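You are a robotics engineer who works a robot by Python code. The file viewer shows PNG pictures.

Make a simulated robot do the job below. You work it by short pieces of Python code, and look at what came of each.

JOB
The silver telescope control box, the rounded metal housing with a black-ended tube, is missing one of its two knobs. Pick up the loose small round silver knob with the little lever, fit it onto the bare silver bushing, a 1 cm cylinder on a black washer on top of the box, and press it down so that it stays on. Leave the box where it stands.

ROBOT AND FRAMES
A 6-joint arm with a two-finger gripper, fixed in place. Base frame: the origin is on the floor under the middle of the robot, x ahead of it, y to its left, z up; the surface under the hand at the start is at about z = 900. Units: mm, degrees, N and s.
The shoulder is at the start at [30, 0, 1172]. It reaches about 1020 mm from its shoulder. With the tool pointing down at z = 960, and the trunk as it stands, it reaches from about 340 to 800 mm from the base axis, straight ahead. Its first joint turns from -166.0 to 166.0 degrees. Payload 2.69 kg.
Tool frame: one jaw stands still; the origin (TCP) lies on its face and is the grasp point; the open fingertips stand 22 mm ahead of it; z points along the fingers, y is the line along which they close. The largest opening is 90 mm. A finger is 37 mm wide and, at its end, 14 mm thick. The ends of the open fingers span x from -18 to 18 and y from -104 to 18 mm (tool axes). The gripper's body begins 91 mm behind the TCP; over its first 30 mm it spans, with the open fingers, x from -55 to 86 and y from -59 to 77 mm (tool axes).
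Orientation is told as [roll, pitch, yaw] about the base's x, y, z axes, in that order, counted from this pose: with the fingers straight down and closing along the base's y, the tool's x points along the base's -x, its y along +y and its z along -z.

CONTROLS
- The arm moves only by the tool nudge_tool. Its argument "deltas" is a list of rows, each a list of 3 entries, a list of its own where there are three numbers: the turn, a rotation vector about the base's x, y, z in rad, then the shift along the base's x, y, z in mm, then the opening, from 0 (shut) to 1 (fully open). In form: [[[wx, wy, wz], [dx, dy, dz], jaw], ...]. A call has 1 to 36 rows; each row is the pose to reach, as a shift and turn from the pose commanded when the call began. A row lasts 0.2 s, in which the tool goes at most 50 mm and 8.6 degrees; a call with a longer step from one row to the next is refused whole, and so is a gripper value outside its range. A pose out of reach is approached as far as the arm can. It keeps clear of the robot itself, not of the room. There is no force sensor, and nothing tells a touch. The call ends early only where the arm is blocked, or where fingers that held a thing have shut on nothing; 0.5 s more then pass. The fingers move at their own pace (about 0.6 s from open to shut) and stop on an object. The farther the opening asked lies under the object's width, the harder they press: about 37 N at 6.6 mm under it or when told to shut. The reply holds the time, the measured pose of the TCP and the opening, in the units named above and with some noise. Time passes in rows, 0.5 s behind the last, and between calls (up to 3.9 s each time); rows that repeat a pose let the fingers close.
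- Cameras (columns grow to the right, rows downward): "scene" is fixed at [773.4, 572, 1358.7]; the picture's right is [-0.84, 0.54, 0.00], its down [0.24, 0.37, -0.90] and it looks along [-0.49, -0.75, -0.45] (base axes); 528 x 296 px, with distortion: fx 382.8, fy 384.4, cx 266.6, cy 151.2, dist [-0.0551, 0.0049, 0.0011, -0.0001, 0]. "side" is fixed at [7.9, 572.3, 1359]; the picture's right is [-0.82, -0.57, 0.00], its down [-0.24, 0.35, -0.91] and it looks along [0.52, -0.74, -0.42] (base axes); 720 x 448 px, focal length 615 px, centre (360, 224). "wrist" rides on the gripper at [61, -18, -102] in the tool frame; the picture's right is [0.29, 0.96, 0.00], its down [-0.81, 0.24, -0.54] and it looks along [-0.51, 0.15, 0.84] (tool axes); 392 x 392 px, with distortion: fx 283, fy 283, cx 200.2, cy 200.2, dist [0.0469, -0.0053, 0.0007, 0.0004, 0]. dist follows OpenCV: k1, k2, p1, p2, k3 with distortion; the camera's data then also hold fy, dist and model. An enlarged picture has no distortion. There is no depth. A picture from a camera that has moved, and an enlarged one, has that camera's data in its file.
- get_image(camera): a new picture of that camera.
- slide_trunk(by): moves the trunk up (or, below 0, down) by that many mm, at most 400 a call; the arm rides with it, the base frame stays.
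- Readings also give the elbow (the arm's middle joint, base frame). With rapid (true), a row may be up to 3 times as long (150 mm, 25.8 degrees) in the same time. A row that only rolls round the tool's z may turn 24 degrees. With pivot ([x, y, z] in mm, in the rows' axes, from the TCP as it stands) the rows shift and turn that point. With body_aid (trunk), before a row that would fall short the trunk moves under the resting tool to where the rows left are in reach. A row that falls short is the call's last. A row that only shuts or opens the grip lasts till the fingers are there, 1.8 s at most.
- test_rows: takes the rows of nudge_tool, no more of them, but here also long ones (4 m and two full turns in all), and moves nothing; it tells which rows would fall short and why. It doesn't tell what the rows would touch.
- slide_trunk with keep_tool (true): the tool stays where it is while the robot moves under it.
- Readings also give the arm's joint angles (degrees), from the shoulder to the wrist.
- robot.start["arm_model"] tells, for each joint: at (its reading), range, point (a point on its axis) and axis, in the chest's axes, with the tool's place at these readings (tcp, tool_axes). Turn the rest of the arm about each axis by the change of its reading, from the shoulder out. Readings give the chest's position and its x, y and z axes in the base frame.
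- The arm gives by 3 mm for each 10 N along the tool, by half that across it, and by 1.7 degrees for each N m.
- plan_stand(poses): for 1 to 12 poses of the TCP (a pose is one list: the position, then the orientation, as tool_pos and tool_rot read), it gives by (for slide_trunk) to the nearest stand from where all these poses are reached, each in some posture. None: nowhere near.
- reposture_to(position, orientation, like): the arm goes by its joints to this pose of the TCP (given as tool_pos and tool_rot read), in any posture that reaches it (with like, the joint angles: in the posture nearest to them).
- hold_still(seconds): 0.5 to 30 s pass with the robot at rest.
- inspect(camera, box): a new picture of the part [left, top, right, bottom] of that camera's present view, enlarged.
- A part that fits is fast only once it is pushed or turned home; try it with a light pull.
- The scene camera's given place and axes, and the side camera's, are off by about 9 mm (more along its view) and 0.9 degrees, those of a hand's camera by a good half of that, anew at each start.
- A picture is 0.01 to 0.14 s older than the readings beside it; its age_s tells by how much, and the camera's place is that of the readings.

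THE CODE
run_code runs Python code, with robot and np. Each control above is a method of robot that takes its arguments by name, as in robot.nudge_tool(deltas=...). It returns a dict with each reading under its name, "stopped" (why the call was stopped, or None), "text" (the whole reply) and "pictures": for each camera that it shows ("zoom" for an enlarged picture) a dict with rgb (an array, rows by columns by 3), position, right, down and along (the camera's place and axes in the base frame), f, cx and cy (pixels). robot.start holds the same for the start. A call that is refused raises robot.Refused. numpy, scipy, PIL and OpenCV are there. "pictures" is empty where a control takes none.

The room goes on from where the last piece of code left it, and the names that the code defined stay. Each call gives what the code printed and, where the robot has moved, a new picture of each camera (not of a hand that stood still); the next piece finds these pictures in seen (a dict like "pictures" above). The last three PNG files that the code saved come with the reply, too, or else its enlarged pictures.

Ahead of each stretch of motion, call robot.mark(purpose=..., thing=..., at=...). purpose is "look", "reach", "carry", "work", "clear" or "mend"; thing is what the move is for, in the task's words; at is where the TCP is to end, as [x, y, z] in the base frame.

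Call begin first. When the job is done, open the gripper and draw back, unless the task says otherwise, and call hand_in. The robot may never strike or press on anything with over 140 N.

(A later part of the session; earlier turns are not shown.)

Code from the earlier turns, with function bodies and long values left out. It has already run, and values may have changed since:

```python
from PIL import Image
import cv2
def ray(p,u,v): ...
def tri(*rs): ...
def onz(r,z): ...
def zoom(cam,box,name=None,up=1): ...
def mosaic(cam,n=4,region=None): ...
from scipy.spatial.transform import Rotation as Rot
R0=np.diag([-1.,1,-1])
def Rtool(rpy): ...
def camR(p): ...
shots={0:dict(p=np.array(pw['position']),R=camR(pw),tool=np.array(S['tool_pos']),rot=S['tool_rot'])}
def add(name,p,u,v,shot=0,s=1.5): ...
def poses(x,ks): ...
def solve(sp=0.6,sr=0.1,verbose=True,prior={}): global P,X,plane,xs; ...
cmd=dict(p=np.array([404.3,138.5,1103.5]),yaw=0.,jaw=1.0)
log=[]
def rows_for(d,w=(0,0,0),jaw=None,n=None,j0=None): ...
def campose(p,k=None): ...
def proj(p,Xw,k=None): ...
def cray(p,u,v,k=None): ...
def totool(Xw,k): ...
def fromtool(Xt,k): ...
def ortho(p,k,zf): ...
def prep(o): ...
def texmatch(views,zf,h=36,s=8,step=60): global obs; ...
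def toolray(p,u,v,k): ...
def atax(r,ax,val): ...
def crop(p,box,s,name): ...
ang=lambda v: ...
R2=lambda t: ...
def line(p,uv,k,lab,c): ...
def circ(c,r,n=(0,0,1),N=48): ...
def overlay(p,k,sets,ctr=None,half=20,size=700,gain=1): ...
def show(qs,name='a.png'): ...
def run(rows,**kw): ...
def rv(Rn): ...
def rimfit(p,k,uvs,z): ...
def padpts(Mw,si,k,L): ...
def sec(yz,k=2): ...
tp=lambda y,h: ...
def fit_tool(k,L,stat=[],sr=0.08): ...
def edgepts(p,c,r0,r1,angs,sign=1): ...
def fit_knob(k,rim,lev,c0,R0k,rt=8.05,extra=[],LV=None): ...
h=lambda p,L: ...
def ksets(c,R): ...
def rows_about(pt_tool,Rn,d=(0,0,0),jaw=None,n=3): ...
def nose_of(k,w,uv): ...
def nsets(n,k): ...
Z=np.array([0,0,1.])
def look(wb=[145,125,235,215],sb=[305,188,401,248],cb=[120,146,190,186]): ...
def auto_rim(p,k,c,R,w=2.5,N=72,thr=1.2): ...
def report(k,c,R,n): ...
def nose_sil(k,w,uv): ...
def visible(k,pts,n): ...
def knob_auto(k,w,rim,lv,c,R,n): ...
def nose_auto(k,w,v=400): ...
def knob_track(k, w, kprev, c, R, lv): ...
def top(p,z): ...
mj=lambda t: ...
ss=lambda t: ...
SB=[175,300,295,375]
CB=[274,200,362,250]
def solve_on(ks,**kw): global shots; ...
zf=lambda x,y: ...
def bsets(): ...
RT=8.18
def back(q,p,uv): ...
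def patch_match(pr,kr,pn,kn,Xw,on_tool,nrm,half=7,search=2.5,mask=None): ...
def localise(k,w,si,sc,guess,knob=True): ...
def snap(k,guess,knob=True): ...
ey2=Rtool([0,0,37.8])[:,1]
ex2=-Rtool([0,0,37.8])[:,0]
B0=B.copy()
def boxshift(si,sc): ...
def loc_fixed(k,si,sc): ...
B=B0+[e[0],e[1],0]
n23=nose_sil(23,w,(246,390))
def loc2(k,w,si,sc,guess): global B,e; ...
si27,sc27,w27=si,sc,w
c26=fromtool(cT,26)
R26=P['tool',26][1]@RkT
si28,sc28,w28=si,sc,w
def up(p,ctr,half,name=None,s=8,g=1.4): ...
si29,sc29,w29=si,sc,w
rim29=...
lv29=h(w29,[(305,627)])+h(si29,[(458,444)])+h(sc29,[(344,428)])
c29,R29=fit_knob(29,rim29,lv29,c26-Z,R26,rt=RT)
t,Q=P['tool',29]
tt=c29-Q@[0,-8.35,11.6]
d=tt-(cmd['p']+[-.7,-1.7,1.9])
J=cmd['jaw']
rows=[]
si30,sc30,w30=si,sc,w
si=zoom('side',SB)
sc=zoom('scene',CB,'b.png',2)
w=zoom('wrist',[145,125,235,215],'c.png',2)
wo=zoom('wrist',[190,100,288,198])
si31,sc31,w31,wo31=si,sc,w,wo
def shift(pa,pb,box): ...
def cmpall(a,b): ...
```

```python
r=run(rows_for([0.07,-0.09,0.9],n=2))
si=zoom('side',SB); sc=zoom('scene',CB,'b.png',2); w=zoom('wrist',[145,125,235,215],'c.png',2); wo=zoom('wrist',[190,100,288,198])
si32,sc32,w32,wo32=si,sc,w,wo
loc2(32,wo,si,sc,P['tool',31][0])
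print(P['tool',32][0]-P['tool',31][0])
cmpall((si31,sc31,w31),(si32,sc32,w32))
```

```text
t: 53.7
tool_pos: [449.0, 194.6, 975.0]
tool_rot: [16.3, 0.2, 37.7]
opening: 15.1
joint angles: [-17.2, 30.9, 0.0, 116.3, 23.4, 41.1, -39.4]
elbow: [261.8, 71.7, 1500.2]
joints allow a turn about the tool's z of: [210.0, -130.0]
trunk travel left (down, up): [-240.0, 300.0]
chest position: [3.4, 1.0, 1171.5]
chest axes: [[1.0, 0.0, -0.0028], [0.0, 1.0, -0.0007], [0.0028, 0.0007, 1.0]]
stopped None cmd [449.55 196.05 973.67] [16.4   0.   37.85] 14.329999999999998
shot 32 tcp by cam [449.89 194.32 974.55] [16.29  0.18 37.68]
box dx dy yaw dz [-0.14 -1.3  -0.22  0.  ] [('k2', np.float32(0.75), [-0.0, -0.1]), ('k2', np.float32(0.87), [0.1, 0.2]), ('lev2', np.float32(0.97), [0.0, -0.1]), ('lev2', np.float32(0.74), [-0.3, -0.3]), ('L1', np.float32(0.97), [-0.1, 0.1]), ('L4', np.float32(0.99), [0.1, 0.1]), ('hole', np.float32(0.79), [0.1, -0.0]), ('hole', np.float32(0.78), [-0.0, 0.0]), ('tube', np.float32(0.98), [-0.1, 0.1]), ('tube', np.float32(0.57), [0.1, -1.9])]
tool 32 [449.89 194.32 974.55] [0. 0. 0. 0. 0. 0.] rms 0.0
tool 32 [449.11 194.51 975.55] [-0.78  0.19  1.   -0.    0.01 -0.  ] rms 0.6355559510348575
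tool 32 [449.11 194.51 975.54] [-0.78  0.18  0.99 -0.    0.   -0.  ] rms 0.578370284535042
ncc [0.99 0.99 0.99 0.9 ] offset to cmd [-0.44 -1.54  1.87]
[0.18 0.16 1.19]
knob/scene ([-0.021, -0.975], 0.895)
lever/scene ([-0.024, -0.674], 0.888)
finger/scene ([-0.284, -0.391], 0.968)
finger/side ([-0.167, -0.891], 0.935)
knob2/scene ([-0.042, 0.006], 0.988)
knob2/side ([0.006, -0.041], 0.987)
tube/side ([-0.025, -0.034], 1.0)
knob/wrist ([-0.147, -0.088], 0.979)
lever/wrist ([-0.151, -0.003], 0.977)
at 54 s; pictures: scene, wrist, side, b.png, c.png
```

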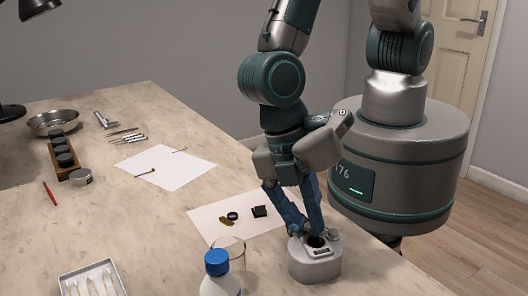

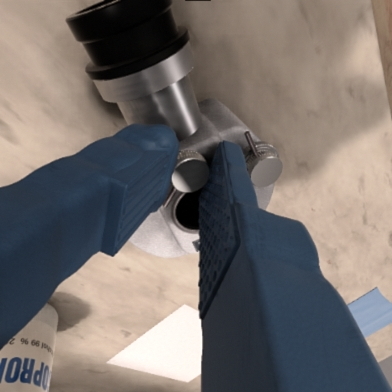

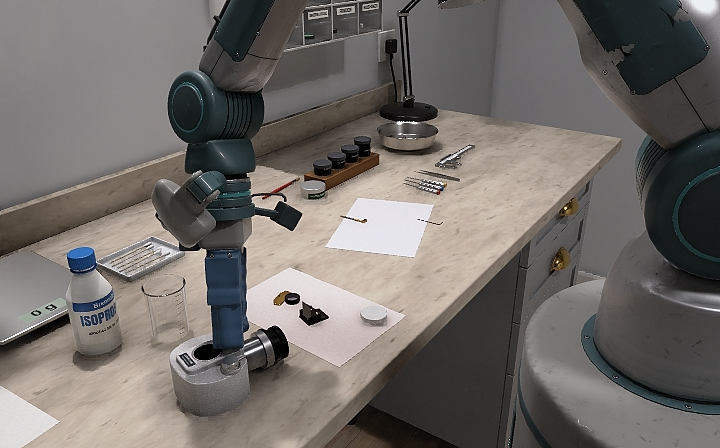

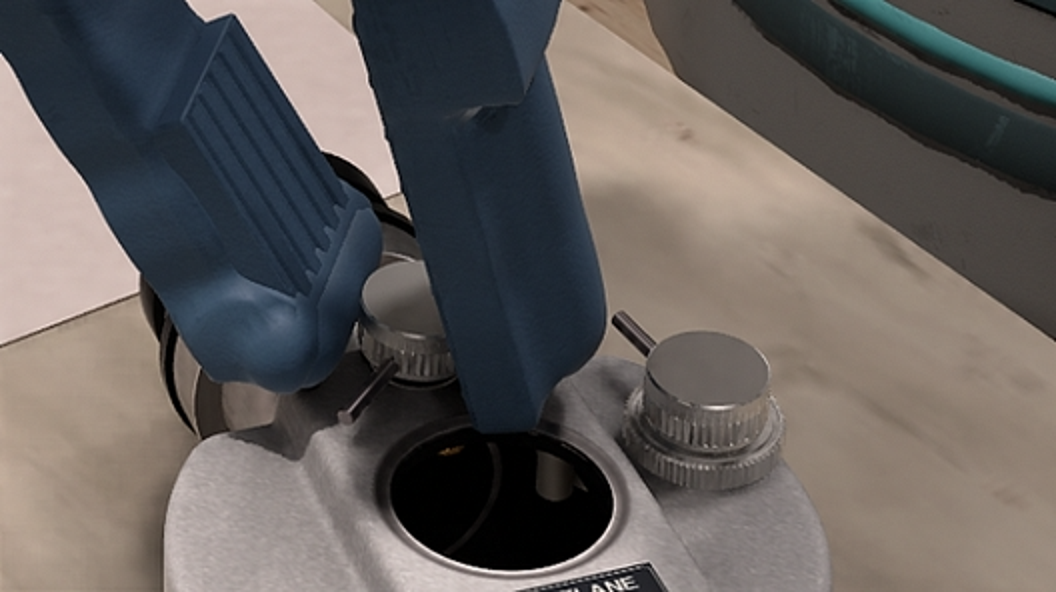

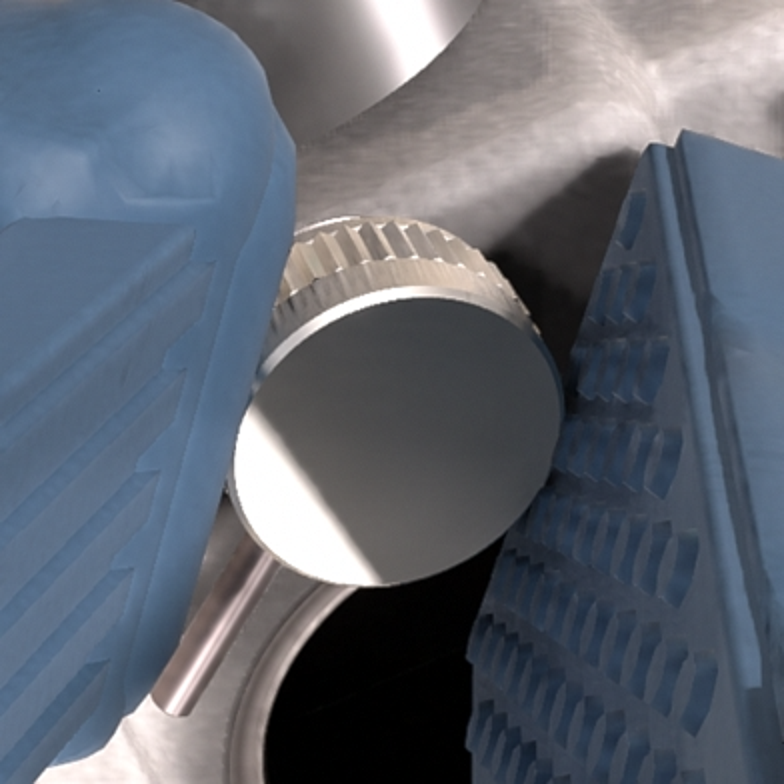

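```python
for i,q in enumerate(log):
    if i>=13: print(i,q['t'],q['tool_pos'],q['tool_rot'],q['opening'],[ (k,np.array(v)[2,:2].tolist()) for k,v in q.items() if 'axes' in k])
for k in range(18,33):
    if ('tool',k) in P: print(k,shots[k]['tool'],P['tool',k][0],'off',P['tool',k][0]-shots[k]['cmd'])
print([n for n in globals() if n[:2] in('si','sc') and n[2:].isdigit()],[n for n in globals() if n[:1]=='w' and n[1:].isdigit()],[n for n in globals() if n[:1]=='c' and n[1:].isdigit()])
def up2(p,box,s=8,g=1.5):
    l,t_,r_,b=[x//2 for x in box];im=cv2.resize(p['rgb'][t_:b,l:r_],None,fx=s,fy=s,interpolation=cv2.INTER_CUBIC);return (255*(im/255.)**(1/g)).astype(np.uint8)
Image.fromarray(np.hstack([up2(p,(320,240,480,450),7) for p in (sc30,sc31,sc32)])).save('a.png')
```

```text
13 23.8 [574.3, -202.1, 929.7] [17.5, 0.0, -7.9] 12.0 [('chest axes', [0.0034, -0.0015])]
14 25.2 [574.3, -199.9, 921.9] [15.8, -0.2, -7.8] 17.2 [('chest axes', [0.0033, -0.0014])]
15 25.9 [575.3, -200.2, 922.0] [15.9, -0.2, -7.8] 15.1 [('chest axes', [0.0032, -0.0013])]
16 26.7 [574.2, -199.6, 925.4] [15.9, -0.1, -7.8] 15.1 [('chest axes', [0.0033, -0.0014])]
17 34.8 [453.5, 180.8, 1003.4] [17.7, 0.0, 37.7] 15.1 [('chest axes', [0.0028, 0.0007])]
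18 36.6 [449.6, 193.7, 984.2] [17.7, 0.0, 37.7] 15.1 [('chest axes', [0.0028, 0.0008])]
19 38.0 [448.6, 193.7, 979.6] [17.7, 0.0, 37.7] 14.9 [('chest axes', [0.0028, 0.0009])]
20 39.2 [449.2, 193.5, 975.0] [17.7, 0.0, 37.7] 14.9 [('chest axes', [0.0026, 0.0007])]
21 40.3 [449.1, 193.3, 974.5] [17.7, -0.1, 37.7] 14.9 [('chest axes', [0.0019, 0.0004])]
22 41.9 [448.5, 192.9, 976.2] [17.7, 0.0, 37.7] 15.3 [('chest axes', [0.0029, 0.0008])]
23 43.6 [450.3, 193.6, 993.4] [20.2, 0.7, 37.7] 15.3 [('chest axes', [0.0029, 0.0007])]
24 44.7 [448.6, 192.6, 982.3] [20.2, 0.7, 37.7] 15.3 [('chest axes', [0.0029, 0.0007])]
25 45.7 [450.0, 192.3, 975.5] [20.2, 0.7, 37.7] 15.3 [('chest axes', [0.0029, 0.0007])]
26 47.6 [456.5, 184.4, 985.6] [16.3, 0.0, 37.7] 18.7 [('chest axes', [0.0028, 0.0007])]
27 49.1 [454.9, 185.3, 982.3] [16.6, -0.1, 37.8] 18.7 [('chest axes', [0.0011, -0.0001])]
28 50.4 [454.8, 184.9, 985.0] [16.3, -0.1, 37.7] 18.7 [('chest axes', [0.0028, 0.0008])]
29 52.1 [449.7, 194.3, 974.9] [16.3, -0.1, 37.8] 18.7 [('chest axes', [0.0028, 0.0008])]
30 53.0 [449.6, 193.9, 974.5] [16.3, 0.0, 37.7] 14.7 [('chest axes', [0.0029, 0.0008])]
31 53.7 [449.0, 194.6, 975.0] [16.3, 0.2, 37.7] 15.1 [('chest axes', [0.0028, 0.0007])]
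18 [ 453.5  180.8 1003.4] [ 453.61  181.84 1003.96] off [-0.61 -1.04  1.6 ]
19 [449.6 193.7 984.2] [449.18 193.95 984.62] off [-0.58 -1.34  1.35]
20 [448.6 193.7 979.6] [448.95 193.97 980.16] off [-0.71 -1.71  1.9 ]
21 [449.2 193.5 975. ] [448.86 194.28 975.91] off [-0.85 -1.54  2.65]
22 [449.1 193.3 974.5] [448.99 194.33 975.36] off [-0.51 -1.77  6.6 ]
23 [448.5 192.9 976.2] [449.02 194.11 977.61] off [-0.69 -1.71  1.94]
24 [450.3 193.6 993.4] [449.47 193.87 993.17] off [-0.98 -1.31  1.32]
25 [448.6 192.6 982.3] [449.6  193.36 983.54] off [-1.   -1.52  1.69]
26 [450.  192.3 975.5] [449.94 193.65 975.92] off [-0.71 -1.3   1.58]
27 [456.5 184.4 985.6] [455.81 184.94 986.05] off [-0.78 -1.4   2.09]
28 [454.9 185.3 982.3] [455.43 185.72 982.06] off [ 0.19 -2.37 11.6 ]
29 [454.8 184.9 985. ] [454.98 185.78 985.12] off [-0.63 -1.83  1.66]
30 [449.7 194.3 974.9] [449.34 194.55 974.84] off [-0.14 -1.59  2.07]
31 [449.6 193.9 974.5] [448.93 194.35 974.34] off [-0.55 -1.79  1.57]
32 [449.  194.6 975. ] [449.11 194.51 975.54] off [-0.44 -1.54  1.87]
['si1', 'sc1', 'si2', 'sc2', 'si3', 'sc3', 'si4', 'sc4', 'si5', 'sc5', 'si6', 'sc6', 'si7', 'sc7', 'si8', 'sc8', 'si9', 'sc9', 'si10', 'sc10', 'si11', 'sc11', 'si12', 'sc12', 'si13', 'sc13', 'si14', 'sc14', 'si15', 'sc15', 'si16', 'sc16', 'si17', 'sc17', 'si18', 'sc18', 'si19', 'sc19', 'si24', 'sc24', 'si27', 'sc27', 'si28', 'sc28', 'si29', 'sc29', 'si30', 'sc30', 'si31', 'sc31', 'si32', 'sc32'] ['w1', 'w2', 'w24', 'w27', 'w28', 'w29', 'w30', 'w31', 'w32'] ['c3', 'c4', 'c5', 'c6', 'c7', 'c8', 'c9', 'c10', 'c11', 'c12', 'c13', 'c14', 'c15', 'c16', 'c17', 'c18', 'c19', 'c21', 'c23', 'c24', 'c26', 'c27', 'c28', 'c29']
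at 54 s; pictures: a.png
```

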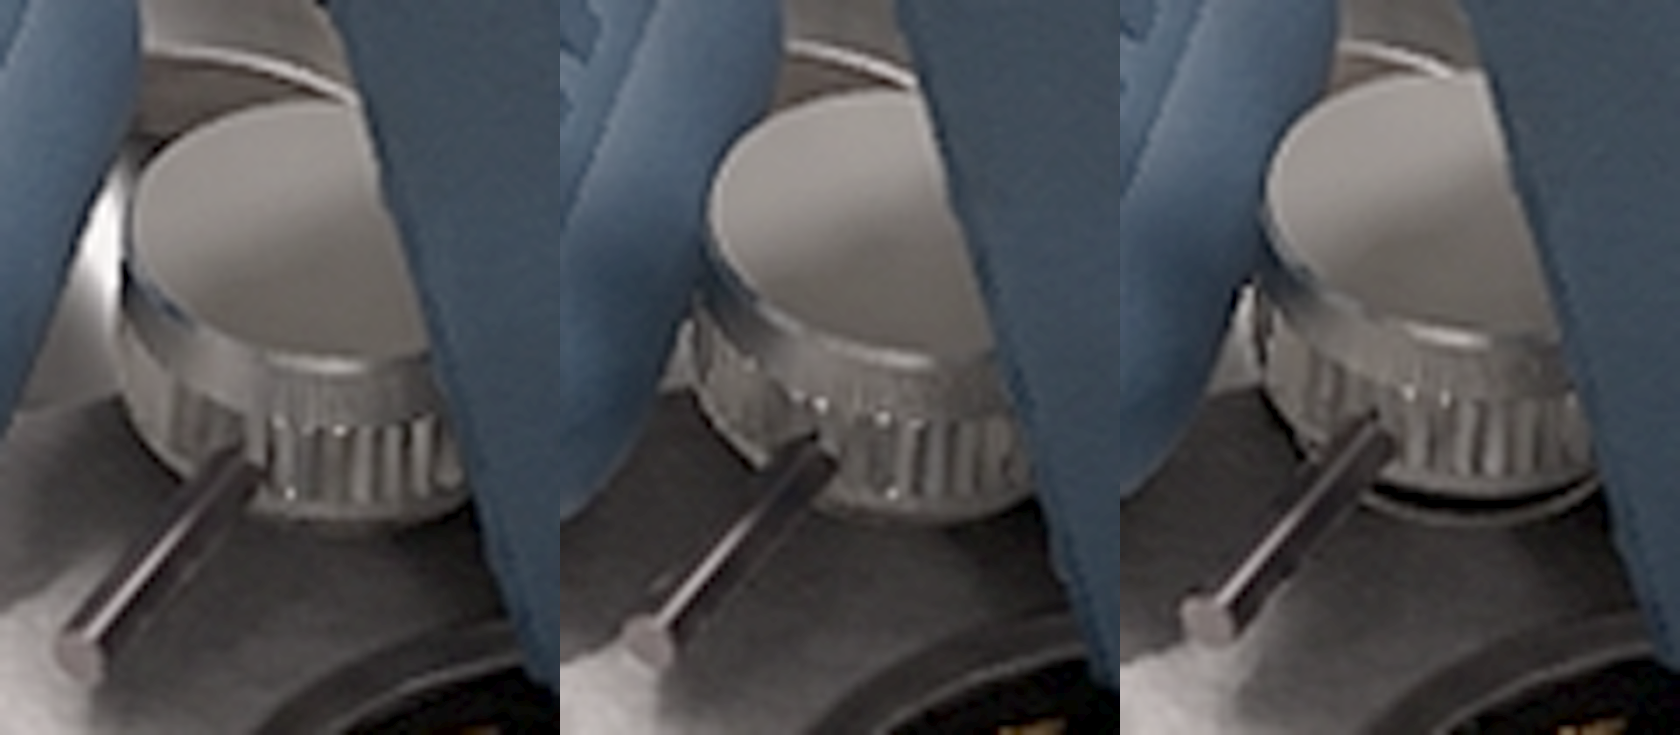

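```python
rel32=P['tool',32][0]-B;print(rel32)
robot.mark(purpose='mend',thing='small round silver knob',at=(cmd['p']+38*Z).round(1).tolist())
J=cmd['jaw']
r=run([[[0,0,0],[0,0,z],J] for z in (1.5,5,11,20,29,35.5,38)])
si=zoom('side',SB,'a.png',1); sc=zoom('scene',[274,180,362,230],'b.png',2); w=zoom('wrist',[145,125,235,215],'c.png',2)
si33,w33=si,w;sc33=zoom('scene',CB)
print(shift(w32,w33,(300,230,480,330)),shift(w32,w33,(170,620,240,725)))
boxshift(si33,sc33)
```

```text
[-2.03  4.36 15.44]
t: 55.4
tool_pos: [449.5, 194.8, 1012.6]
tool_rot: [16.3, 0.2, 37.8]
opening: 15.1
joint angles: [-17.1, 26.9, 0.0, 115.5, 21.5, 45.6, -36.8]
elbow: [237.4, 64.9, 1514.7]
joints allow a turn about the tool's z of: [210.0, -130.0]
trunk travel left (down, up): [-240.0, 300.0]
chest position: [3.2, 1.0, 1171.5]
chest axes: [[1.0, 0.0, -0.0027], [0.0, 1.0, -0.0008], [0.0027, 0.0008, 1.0]]
stopped None cmd [ 449.55  196.05 1011.67] [16.4   0.   37.85] 14.329999999999998
shot 33 tcp by cam [ 448.74  195.37 1013.4 ] [16.21  0.27 37.78]
([-0.121, 0.014], 0.923) ([-1.024, 1.57], 0.604)
box dx dy yaw dz [-0.37 -1.48 -0.42  0.02] [('k2', np.float32(0.85), [0.1, -0.2]), ('k2', np.float32(0.88), [0.3, 0.1]), ('lev2', np.float32(0.97), [-0.2, 0.0]), ('lev2', np.float32(0.98), [0.1, -0.2]), ('L1', np.float32(0.97), [-0.1, 0.1]), ('L4', np.float32(0.98), [0.3, -0.1]), ('hole', np.float32(0.92), [-0.0, 0.1]), ('hole', np.float32(0.95), [-0.4, -0.1]), ('tube', np.float32(0.99), [0.0, -0.0]), ('tube', np.float32(0.96), [-0.1, 0.8])]
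at 55 s; pictures: scene, wrist, side, a.png, b.png, c.png
```

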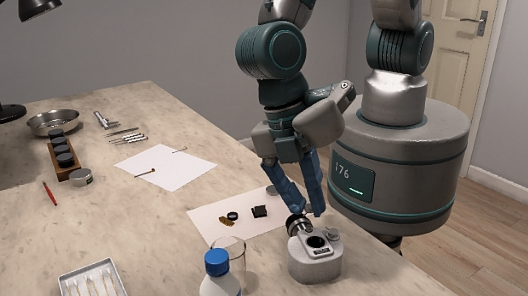

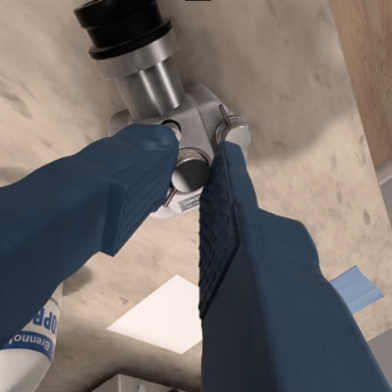

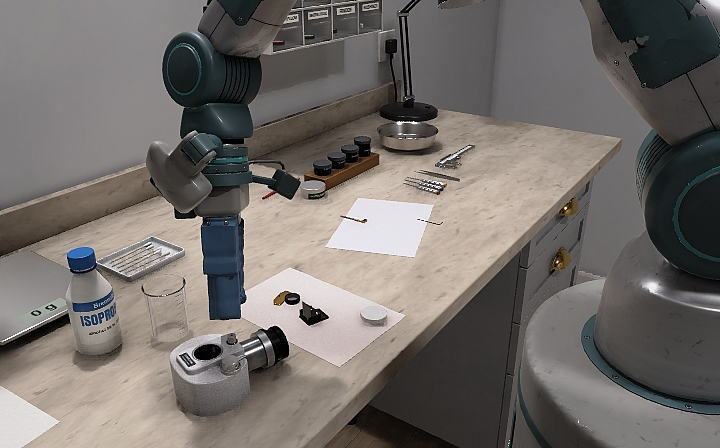

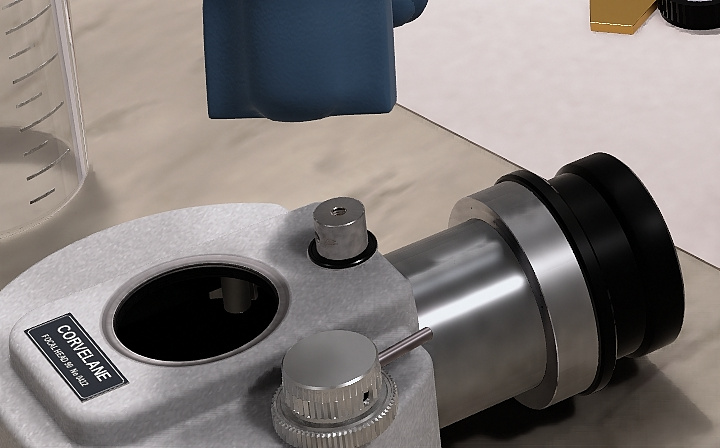

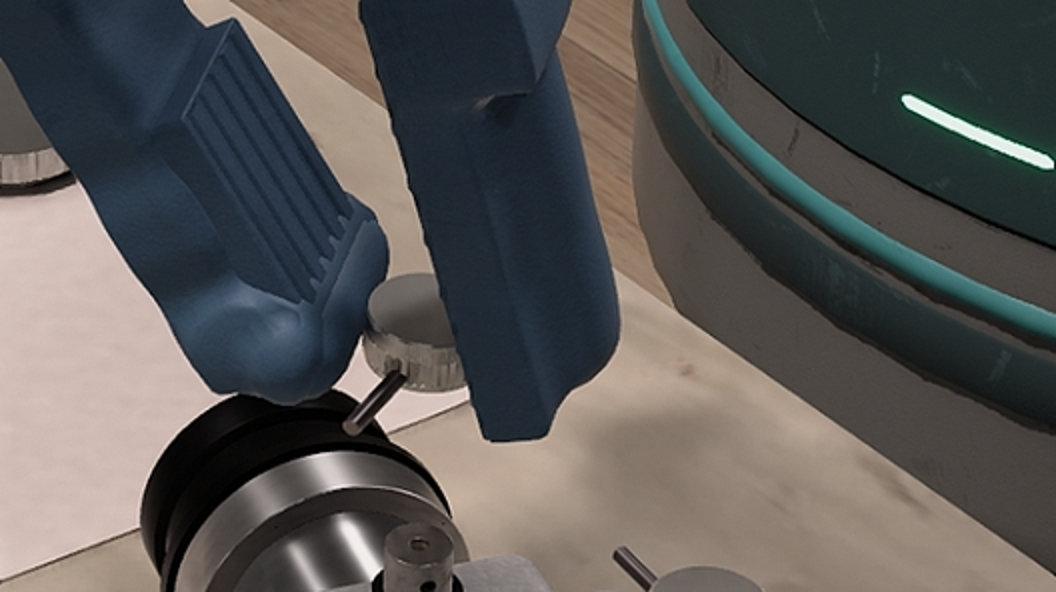

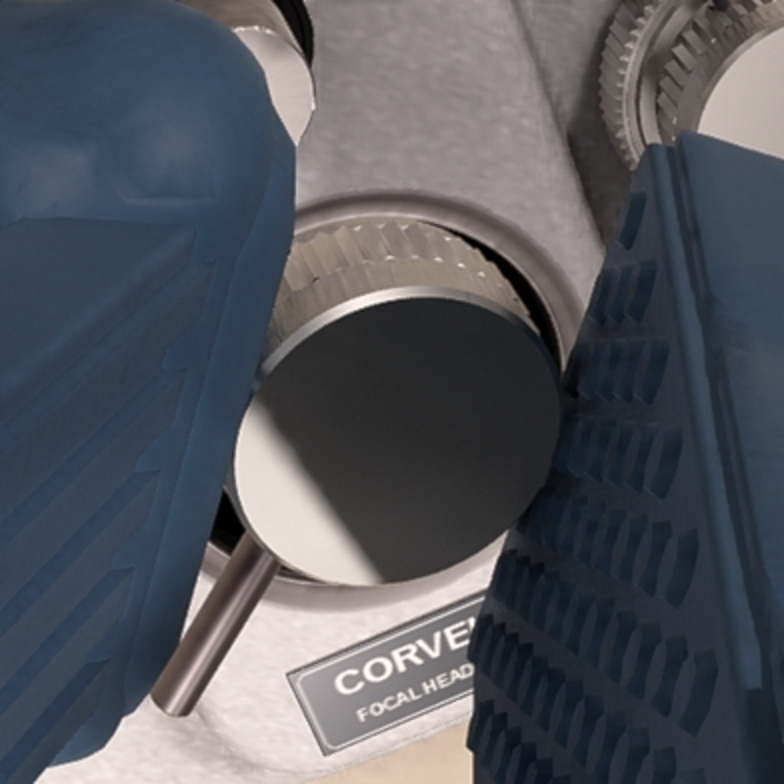

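```python
names=[n for n,v in list(globals().items()) if isinstance(v,dict) and v.get('cam')=='wrist' and 'rgb' in v]
print([(n,globals()[n].get('reply',{}).get('t')) for n in names])
rim32=h(w32,[(420,298),(370,302),(320,325),(275,365),(245,415),(237,480),(262,540),(310,575),(370,586),(440,574),(500,535),(540,480),(558,420),(540,355),(490,313)])
lv32=h(w32,[(171,710)])+h(sc32,[(345,416)])
c32,R32=fit_knob(32,rim32,lv32,c29+Z,R29,rt=RT)
c32,R32=knob_auto(32,w32,None,lv32,c32,R32,n23)
print(c32-B)
cT=totool(c32,32);RkT=P['tool',32][1].T@R32;botT=cT-7.6*RkT[:,2];print(cT,botT,fromtool(botT,32)-B)
```

```text
[('z8', None), ('w1', None), ('w2', None), ('Mw0', None), ('Mw1', None), ('wk', None), ('wj', None), ('Mw2', None), ('wk2', None), ('wk3', None), ('wk4', None), ('w', None), ('wk5', None), ('wk6', None), ('wk7', None), ('wk8', None), ('wk9', None), ('wk10', None), ('wk11', None), ('wk12', None), ('wk13', None), ('wk14', None), ('wk15', None), ('wk16', None), ('wk17', None), ('wk17b', None), ('wk18', None), ('Mw18', None), ('wz', None), ('wk19', None), ('Mw19', None), ('w24', None), ('w24b', None), ('wo', None), ('w27', None), ('w28', None), ('w29', None), ('w30', None), ('w31', None), ('wo31', None), ('w32', None), ('wo32', None), ('w33', None)]
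knob [451.24 190.96 961.79] rpy [-1.83 -0.98 23.33] sd [0.04 0.13 0.2  0.3  0.29 0.34] rms 1.220496399002406 in tool [ 0.43 -7.8  12.04]
knob [451.08 190.53 962.57] rpy [-2.39 -0.07 23.79] sd [0.02 0.08 0.12 0.15 0.17 0.31] rms 0.6357137642025824 in tool [ 0.83 -7.82 11.23]
nose in knob [  4.45 -14.5   -2.07] axis in tool [-0.01  0.32 -0.95]
A [ 0.84  0.24 13.94] B [  0.81 -15.87   8.51] tilt in tool [-0.32 18.63]
[-0.06  0.39  2.47]
[ 0.83 -7.82 11.23] [  0.87 -10.24  18.43] [ 0.08  0.1  -5.12]
at 55 s; pictures: none, as the robot has not moved
```

```python
ims=[]
for n,k in [('wk15',15),('wk16',16),('wk17',17),('wk18',18),('wk19',19),('w24',24),('w30',30),('w31',31),('w32',32),('w33',32)]:
    p=globals()[n]
    try:
        q=overlay(p,k,[],fromtool(np.array([0,-8,12.]),k),15,380);im=q['rgb'].copy();cv2.putText(im,n,(5,20),0,.7,(255,255,0),2);ims.append(im)
    except Exception as e: print(n,e)
Image.fromarray(np.vstack([np.hstack(ims[:5]),np.hstack(ims[5:10])])).save('a.png')
rim30=h(w30,[(400,296),(350,303),(300,328),(255,372),(230,420),(223,475),(245,535),(295,572),(360,583),(430,571),(490,535),(532,480),(550,420),(532,355),(480,312)])
lv30=h(w30,[(163,703)])+h(sc30,[(344,428)])
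c30,R30=knob_auto(30,w30,rim30,lv30,c29,R29,np.array([-25.3,9.0]))
c31,R31=knob_auto(31,w31,None,h(w31,[(173,710)])+h(sc31,[(346,424)]),fromtool(cT,31),P['tool',31][1]@RkT,n23)
for k in (30,31,32): print(Rot.from_matrix(P['tool',k][1]@R0).as_euler('xyz',degrees=True))
```

```text
wk15 ('tool', 15)
wk16 ('tool', 16)
wk17 ('tool', 17)
Traceback (most recent call last):
  File "code76", line 7, in <module>
    Image.fromarray(np.vstack([np.hstack(ims[:5]),np.hstack(ims[5:10])])).save('a.png')
                    ~~~~~~~~~^^^^^^^^^^^^^^^^^^^^^^^^^^^^^^^^^^^^^^^^^^^
ValueError: all the input array dimensions except for the concatenation axis must match exactly, but along dimension 1, the array at index 0 has size 1900 and the array at index 1 has size 760
at 55 s; pictures: none, as the robot has not moved
```

```python
ims.append(ims[-1]*0)
Image.fromarray(np.vstack([np.hstack(ims[:4]),np.hstack(ims[4:8])])).save('a.png')
Image.fromarray(np.hstack([cv2.resize(globals()[n]['rgb'],(392,392)) for n in ('wk15','wk16','wk17')])).save('b.png')
rim30=h(w30,[(400,296),(350,303),(300,328),(255,372),(230,420),(223,475),(245,535),(295,572),(360,583),(430,571),(490,535),(532,480),(550,420),(532,355),(480,312)])
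lv30=h(w30,[(163,703)])+h(sc30,[(344,428)])
c30,R30=knob_auto(30,w30,rim30,lv30,c29,R29,np.array([-25.3,9.0]))
c31,R31=knob_auto(31,w31,None,h(w31,[(173,710)])+h(sc31,[(346,424)]),fromtool(cT,31),P['tool',31][1]@RkT,n23)
for k in (30,31,32): print(Rot.from_matrix(P['tool',k][1]@R0).as_euler('xyz',degrees=True))
```

```text
knob [451.81 190.45 961.27] rpy [-0.79  0.36 23.91] sd [0.04 0.13 0.2  0.29 0.29 0.34] rms 1.0183063598524227 in tool [ 0.54 -8.38 11.68]
knob [451.78 190.53 961.27] rpy [-0.1   0.56 23.5 ] sd [0.02 0.07 0.11 0.16 0.16 0.3 ] rms 0.4947242240112625 in tool [ 0.52 -8.29 11.7 ]
nose in knob [  4.71 -16.43  -2.17] axis in tool [-0.01  0.28 -0.96]
A [ 0.54 -0.14 14.09] B [  0.49 -16.45   9.32] tilt in tool [-0.54 16.3 ]
knob [450.88 190.63 961.18] rpy [-2.51 -0.02 23.72] sd [0.02 0.08 0.11 0.15 0.15 0.31] rms 1.1578773705685788 in tool [ 0.69 -7.66 11.47]
nose in knob [  4.38 -14.74  -1.92] axis in tool [-0.01  0.32 -0.95]
A [ 0.71  0.39 14.21] B [  0.67 -15.71   8.74] tilt in tool [-0.43 18.75]
[16.34  0.03 37.68]
[16.31  0.16 37.67]
[16.3   0.19 37.68]
at 55 s; pictures: a.png, b.png
```

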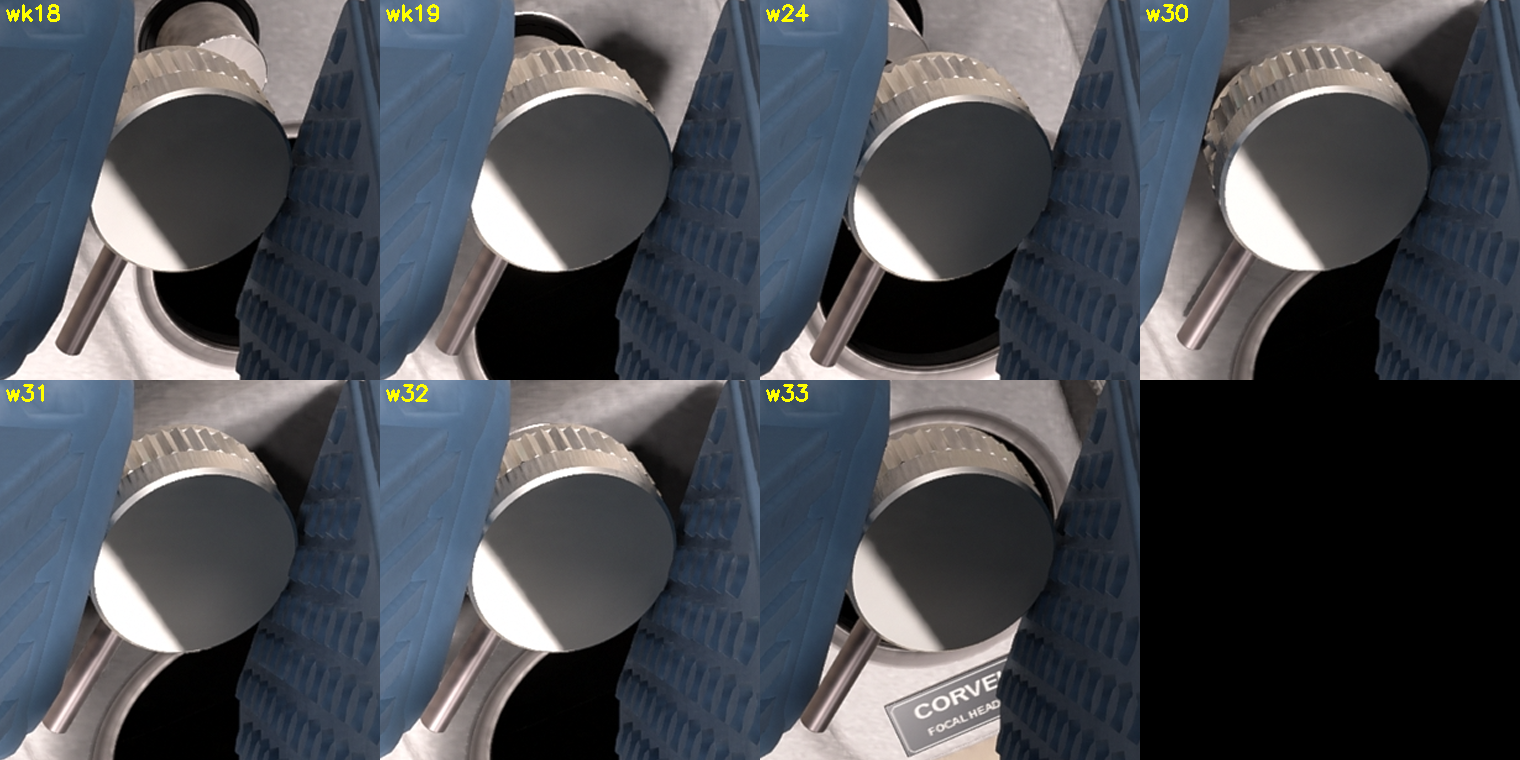

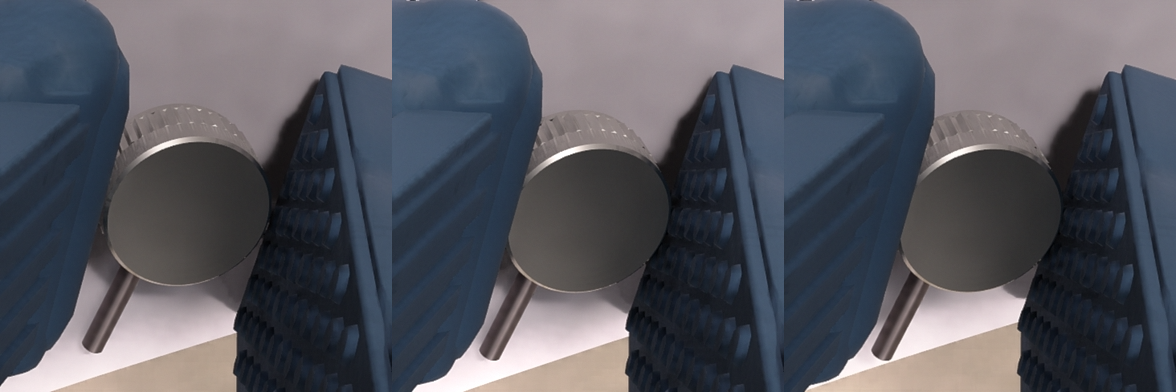

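```python
e=boxshift(si33,sc33);B=B0+[e[0],e[1],0]
Rn=Rtool([17.9,0.0,37.85])
bot_now=fromtool(botT,32)+38*Z
d=B+2.6*Z-bot_now;print(B,d)
rows=rows_about(botT,Rn,d,None,5)
robot.mark(purpose='mend',thing='small round silver knob',at=(cmd['p']+rows[-1][1]).round(1).tolist())
r=run(rows)
si=zoom('side',SB); sc=zoom('scene',CB,'b.png',2); w=zoom('wrist',[145,125,235,215],'c.png',2); wo=zoom('wrist',[190,100,288,198])
si34,sc34,w34=si,sc,w
loc2(34,wo,si,sc,cmd['p']+[-.6,-1.5,1.7])
print(P['tool',34][0],B, fromtool(botT,34)-B,(P['tool',34][1]@RkT)[:,2])
print(shift(w32,w34,(300,230,480,330)))
```

```text
box dx dy yaw dz [-0.37 -1.48 -0.42  0.02] [('k2', np.float32(0.85), [0.1, -0.2]), ('k2', np.float32(0.88), [0.3, 0.1]), ('lev2', np.float32(0.97), [-0.2, 0.0]), ('lev2', np.float32(0.98), [0.1, -0.2]), ('L1', np.float32(0.97), [-0.1, 0.1]), ('L4', np.float32(0.98), [0.3, -0.1]), ('hole', np.float32(0.92), [-0.0, 0.1]), ('hole', np.float32(0.95), [-0.4, -0.1]), ('tube', np.float32(0.99), [0.0, -0.0]), ('tube', np.float32(0.96), [-0.1, 0.8])]
[450.91 189.97 960.09] [ -0.31  -0.28 -30.28]
t: 56.8
tool_pos: [448.5, 192.4, 983.2]
tool_rot: [17.8, -0.1, 37.9]
opening: 15.1
joint angles: [-16.4, 30.4, 0.0, 116.1, 24.7, 42.7, -41.0]
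elbow: [260.7, 68.4, 1504.1]
joints allow a turn about the tool's z of: [210.0, -130.0]
trunk travel left (down, up): [-240.0, 300.0]
chest position: [3.5, 1.0, 1171.5]
chest axes: [[1.0, 0.0, -0.0029], [0.0, 1.0, -0.0007], [0.0029, 0.0007, 1.0]]
stopped None cmd [449.57 195.34 981.5 ] [17.9   0.   37.85] 14.329999999999998
shot 34 tcp by cam [449.82 193.56 985.02] [17.75 -0.08 37.74]
box dx dy yaw dz [-0.39 -1.46 -0.41  0.03] [('k2', np.float32(0.82), [0.1, -0.2]), ('k2', np.float32(0.87), [0.1, 0.0]), ('lev2', np.float32(0.97), [-0.2, 0.1]), ('lev2', np.float32(0.93), [-0.3, -0.5]), ('L1', np.float32(0.97), [-0.1, 0.2]), ('L4', np.float32(0.98), [0.3, 0.0]), ('hole', np.float32(0.85), [-0.1, 0.2]), ('hole', np.float32(0.86), [-0.2, -0.1]), ('tube', np.float32(0.99), [-0.0, -0.0]), ('tube', np.float32(0.77), [0.2, 0.0])]
tool 34 [449.82 193.56 985.02] [0. 0. 0. 0. 0. 0.] rms 0.0
tool 34 [448.76 193.82 983.23] [-1.06  0.27 -1.79 -0.    0.01  0.  ] rms 0.8560702471693102
tool 34 [448.76 193.82 983.23] [-1.06  0.27 -1.79 -0.    0.01  0.  ] rms 0.8565537706756379
ncc [0.99 1.   1.   0.94] offset to cmd [-0.81 -1.52  1.73]
[448.76 193.82 983.23] [450.89 189.99 960.09] [-0.27  0.04  2.46] [-0.01  0.01  1.  ]
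([-0.087, 0.04], 0.932)
at 57 s; pictures: scene, wrist, side, b.png, c.png
```

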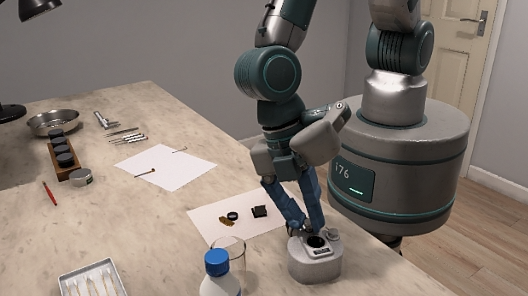

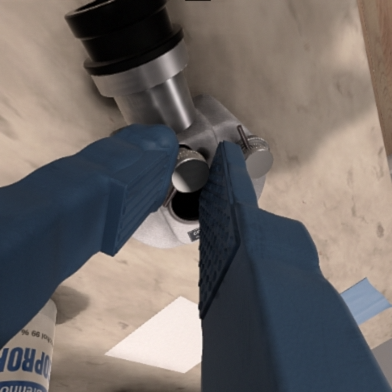

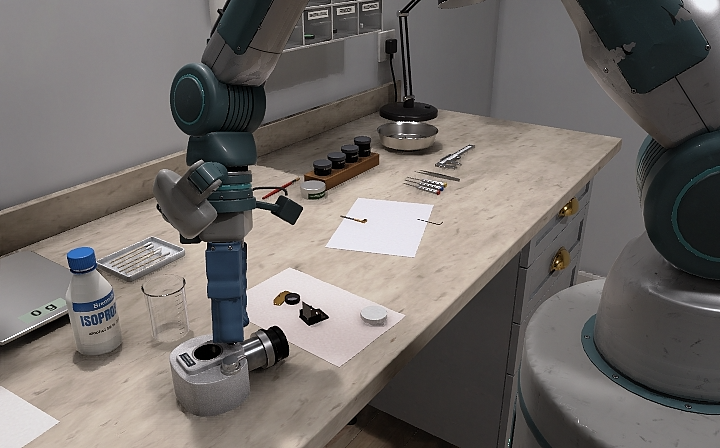

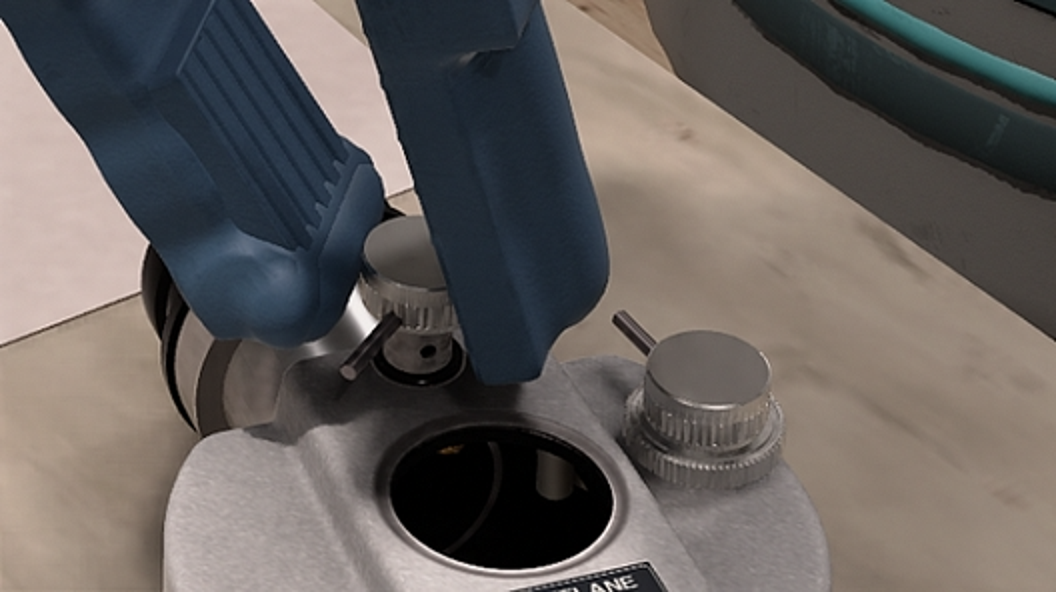

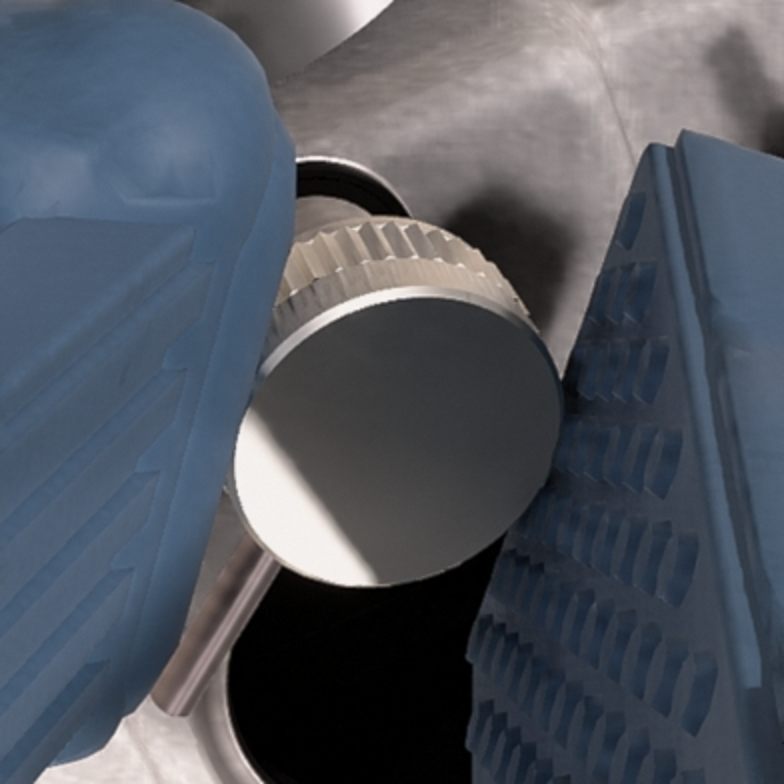

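```python
robot.mark(purpose='carry',thing='small round silver knob',at=(cmd['p']+[.15,0,-8.4]).round(1).tolist())
r=run(rows_for([0.15,-0.02,-8.4],n=4))
S={}
def look(k,guess,save=True):
    si=zoom('side',SB); sc=zoom('scene',CB,'b.png' if save else None,2); w=zoom('wrist',[145,125,235,215],'c.png' if save else None,2); wo=zoom('wrist',[190,100,288,198])
    S[k]=(si,sc,w,wo);loc2(k,wo,si,sc,guess)
    print('TOOL',P['tool',k][0],'B',B,'top if unslid',fromtool(cT,k)-B)
look(35,cmd['p']+[-.7,-1.5,1.7])
print(shift(w34,S[35][2],(300,230,480,330)))
cmpall((si32,sc32,w32),S[35][:3])
```

```text
t: 57.9
tool_pos: [449.2, 194.1, 973.0]
tool_rot: [17.7, -0.1, 37.9]
opening: 15.1
joint angles: [-16.4, 31.3, 0.0, 116.2, 25.2, 41.7, -41.7]
elbow: [265.8, 71.2, 1496.8]
joints allow a turn about the tool's z of: [210.0, -130.0]
trunk travel left (down, up): [-240.0, 300.0]
chest position: [3.4, 0.9, 1171.5]
chest axes: [[1.0, 0.0, -0.0028], [0.0, 1.0, -0.0007], [0.0028, 0.0007, 1.0]]
stopped None cmd [449.72 195.32 973.1 ] [17.9   0.   37.85] 14.329999999999998
shot 35 tcp by cam [449.44 195.7  974.3 ] [17.55 -0.02 37.88]
box dx dy yaw dz [-0.35 -1.4  -0.43  0.01] [('k2', np.float32(0.74), [0.1, -0.2]), ('k2', np.float32(0.86), [0.1, 0.1]), ('lev2', np.float32(0.97), [-0.3, 0.3]), ('lev2', np.float32(0.72), [-0.2, -0.2]), ('L1', np.float32(0.97), [-0.1, 0.1]), ('L4', np.float32(0.99), [0.1, -0.1]), ('hole', np.float32(0.78), [0.0, 0.1]), ('hole', np.float32(0.77), [0.0, 0.1]), ('tube', np.float32(0.99), [-0.0, -0.1]), ('tube', np.float32(0.42), [0.0, -3.1])]
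tool 35 [449.44 195.7  974.3 ] [0. 0. 0. 0. 0. 0.] rms 0.0
tool 35 [449.06 194.13 974.95] [-0.38 -1.57  0.66 -0.    0.   -0.  ] rms 0.8563645630309221
tool 35 [449.05 194.12 974.94] [-0.39 -1.57  0.64 -0.    0.   -0.  ] rms 0.8210648295601919
ncc [0.99 0.99 0.99 0.94] offset to cmd [-0.67 -1.2   1.84]
TOOL [449.05 194.12 974.94] B [450.93 190.05 960.09] top if unslid [-0.04  0.36  1.78]
([0.042, -0.0], 0.923)
knob/scene ([0.033, 0.363], 0.918)
lever/scene ([-0.09, 0.447], 0.863)
finger/scene ([-0.02, -0.082], 0.995)
finger/side ([0.371, 0.218], 0.976)
knob2/scene ([0.031, -0.087], 0.953)
knob2/side ([0.049, 0.065], 0.963)
tube/side ([0.284, 0.118], 0.997)
knob/wrist ([0.007, 0.012], 0.991)
lever/wrist ([0.062, 0.074], 0.944)
at 58 s; pictures: scene, wrist, side, b.png, c.png
```

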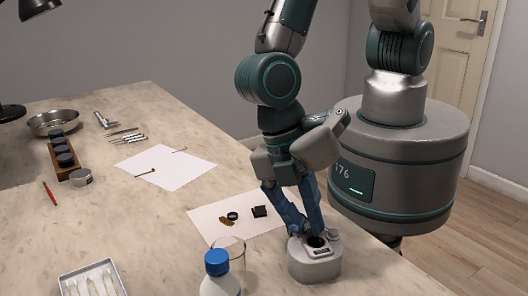

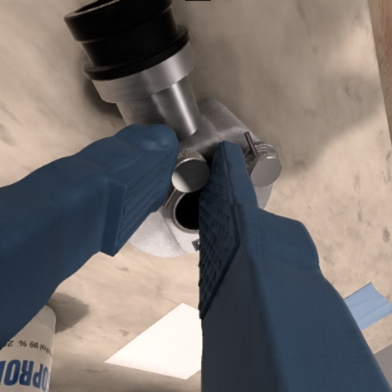

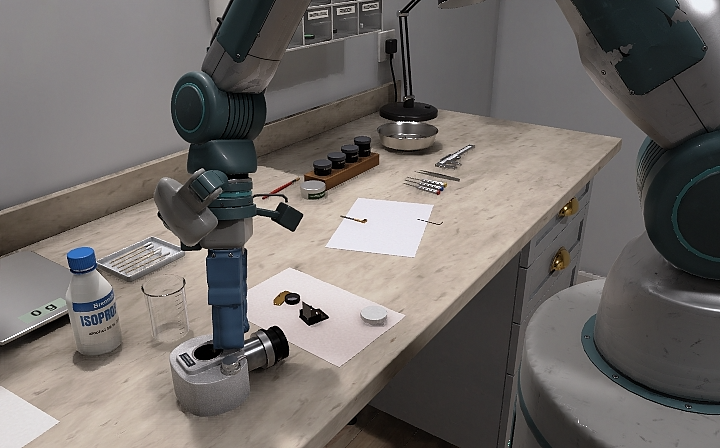

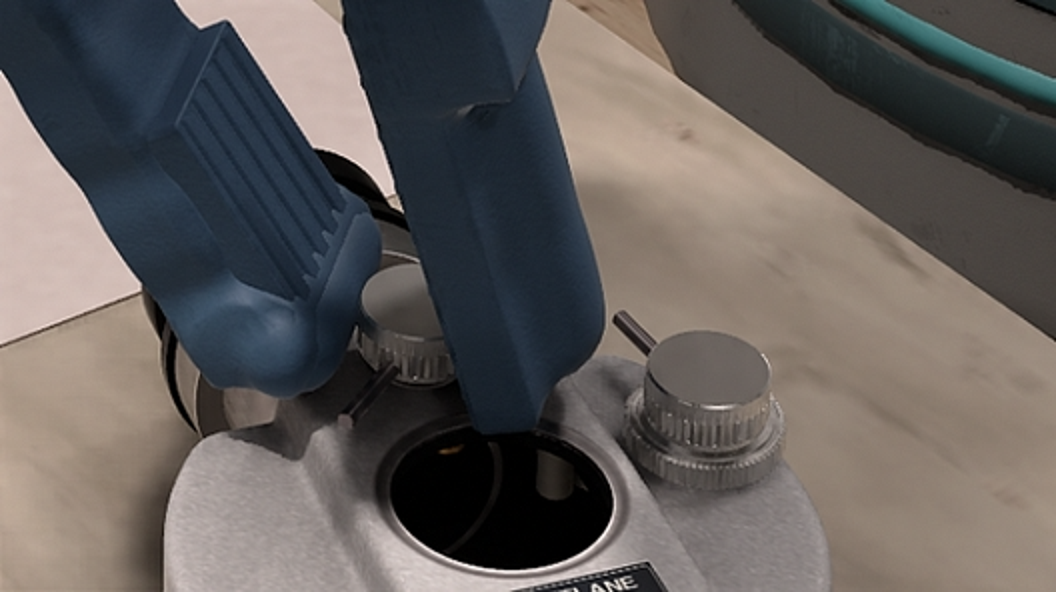

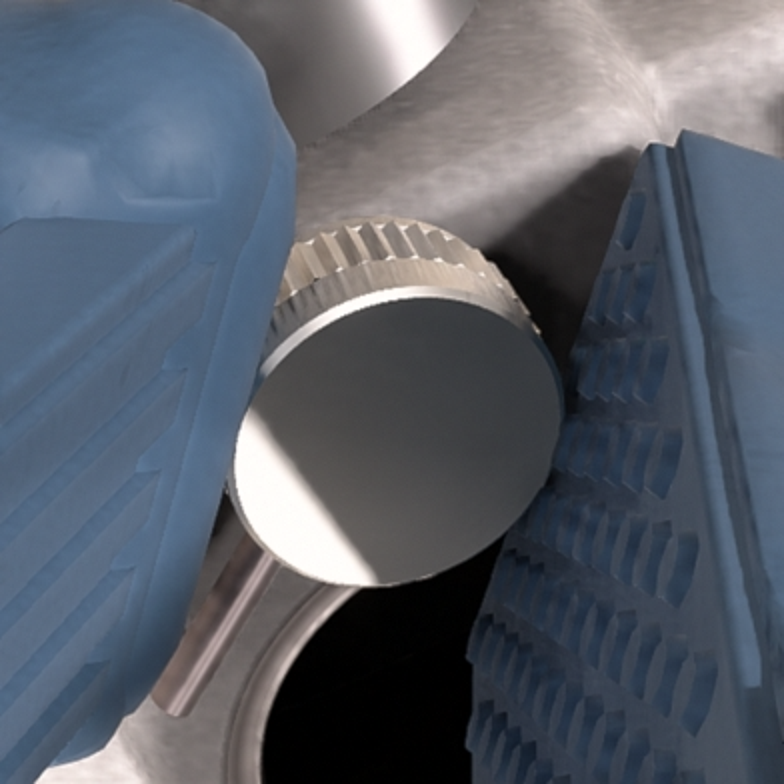

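```python
d=0.3*ey2-3.9*Z
robot.mark(purpose='work',thing='small round silver knob',at=(cmd['p']+d).round(1).tolist())
r=run(rows_for(d,n=4))
look(36,P['tool',35][0]-.8*Z)
cmpall(S[35][:3],S[36][:3])
```

```text
t: 58.8
tool_pos: [450.3, 192.6, 972.8]
tool_rot: [17.7, -0.2, 37.9]
opening: 15.1
joint angles: [-16.4, 31.5, 0.0, 116.1, 25.2, 41.6, -41.8]
elbow: [266.7, 70.1, 1496.4]
joints allow a turn about the tool's z of: [210.0, -130.0]
trunk travel left (down, up): [-240.0, 300.0]
chest position: [2.2, 0.3, 1170.6]
chest axes: [[1.0, 0.0, -0.0023], [0.0, 1.0, -0.0005], [0.0023, 0.0005, 1.0]]
stopped None cmd [449.53 195.56 969.2 ] [17.9   0.   37.85] 14.329999999999998
shot 36 tcp by cam [449.08 195.07 974.84] [17.66 -0.07 37.83]
box dx dy yaw dz [-0.34 -1.39 -0.41  0.01] [('k2', np.float32(0.72), [0.1, -0.2]), ('k2', np.float32(0.86), [0.1, 0.0]), ('lev2', np.float32(0.97), [-0.4, 0.2]), ('lev2', np.float32(0.73), [-0.3, -0.2]), ('L1', np.float32(0.97), [-0.1, 0.1]), ('L4', np.float32(0.99), [0.1, -0.1]), ('hole', np.float32(0.78), [-0.0, 0.1]), ('hole', np.float32(0.75), [0.0, 0.1]), ('tube', np.float32(0.99), [0.1, -0.1]), ('tube', np.float32(0.39), [-0.0, -3.0])]
tool 36 [449.08 195.07 974.84] [0. 0. 0. 0. 0. 0.] rms 0.0
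tool 36 [449.04 193.97 974.15] [-0.04 -1.1  -0.69 -0.    0.   -0.  ] rms 0.605238195536056
tool 36 [449.05 193.95 974.16] [-0.03 -1.11 -0.68 -0.    0.   -0.  ] rms 0.6482596541305425
ncc [0.98 0.99 0.99 0.93] offset to cmd [-0.49 -1.61  4.95]
TOOL [449.05 193.95 974.16] B [450.94 190.06 960.09] top if unslid [-0.05  0.2   0.99]
knob/scene ([-0.068, 0.587], 0.936)
lever/scene ([-0.091, 0.39], 0.963)
finger/scene ([0.259, 0.282], 0.987)
finger/side ([0.042, 0.442], 0.972)
knob2/scene ([0.01, 0.004], 0.995)
knob2/side ([0.002, -0.001], 0.998)
tube/side ([0.004, 0.003], 1.0)
knob/wrist ([0.113, 0.052], 0.988)
lever/wrist ([0.035, -0.031], 0.971)
at 59 s; pictures: scene, wrist, side, b.png, c.png
```

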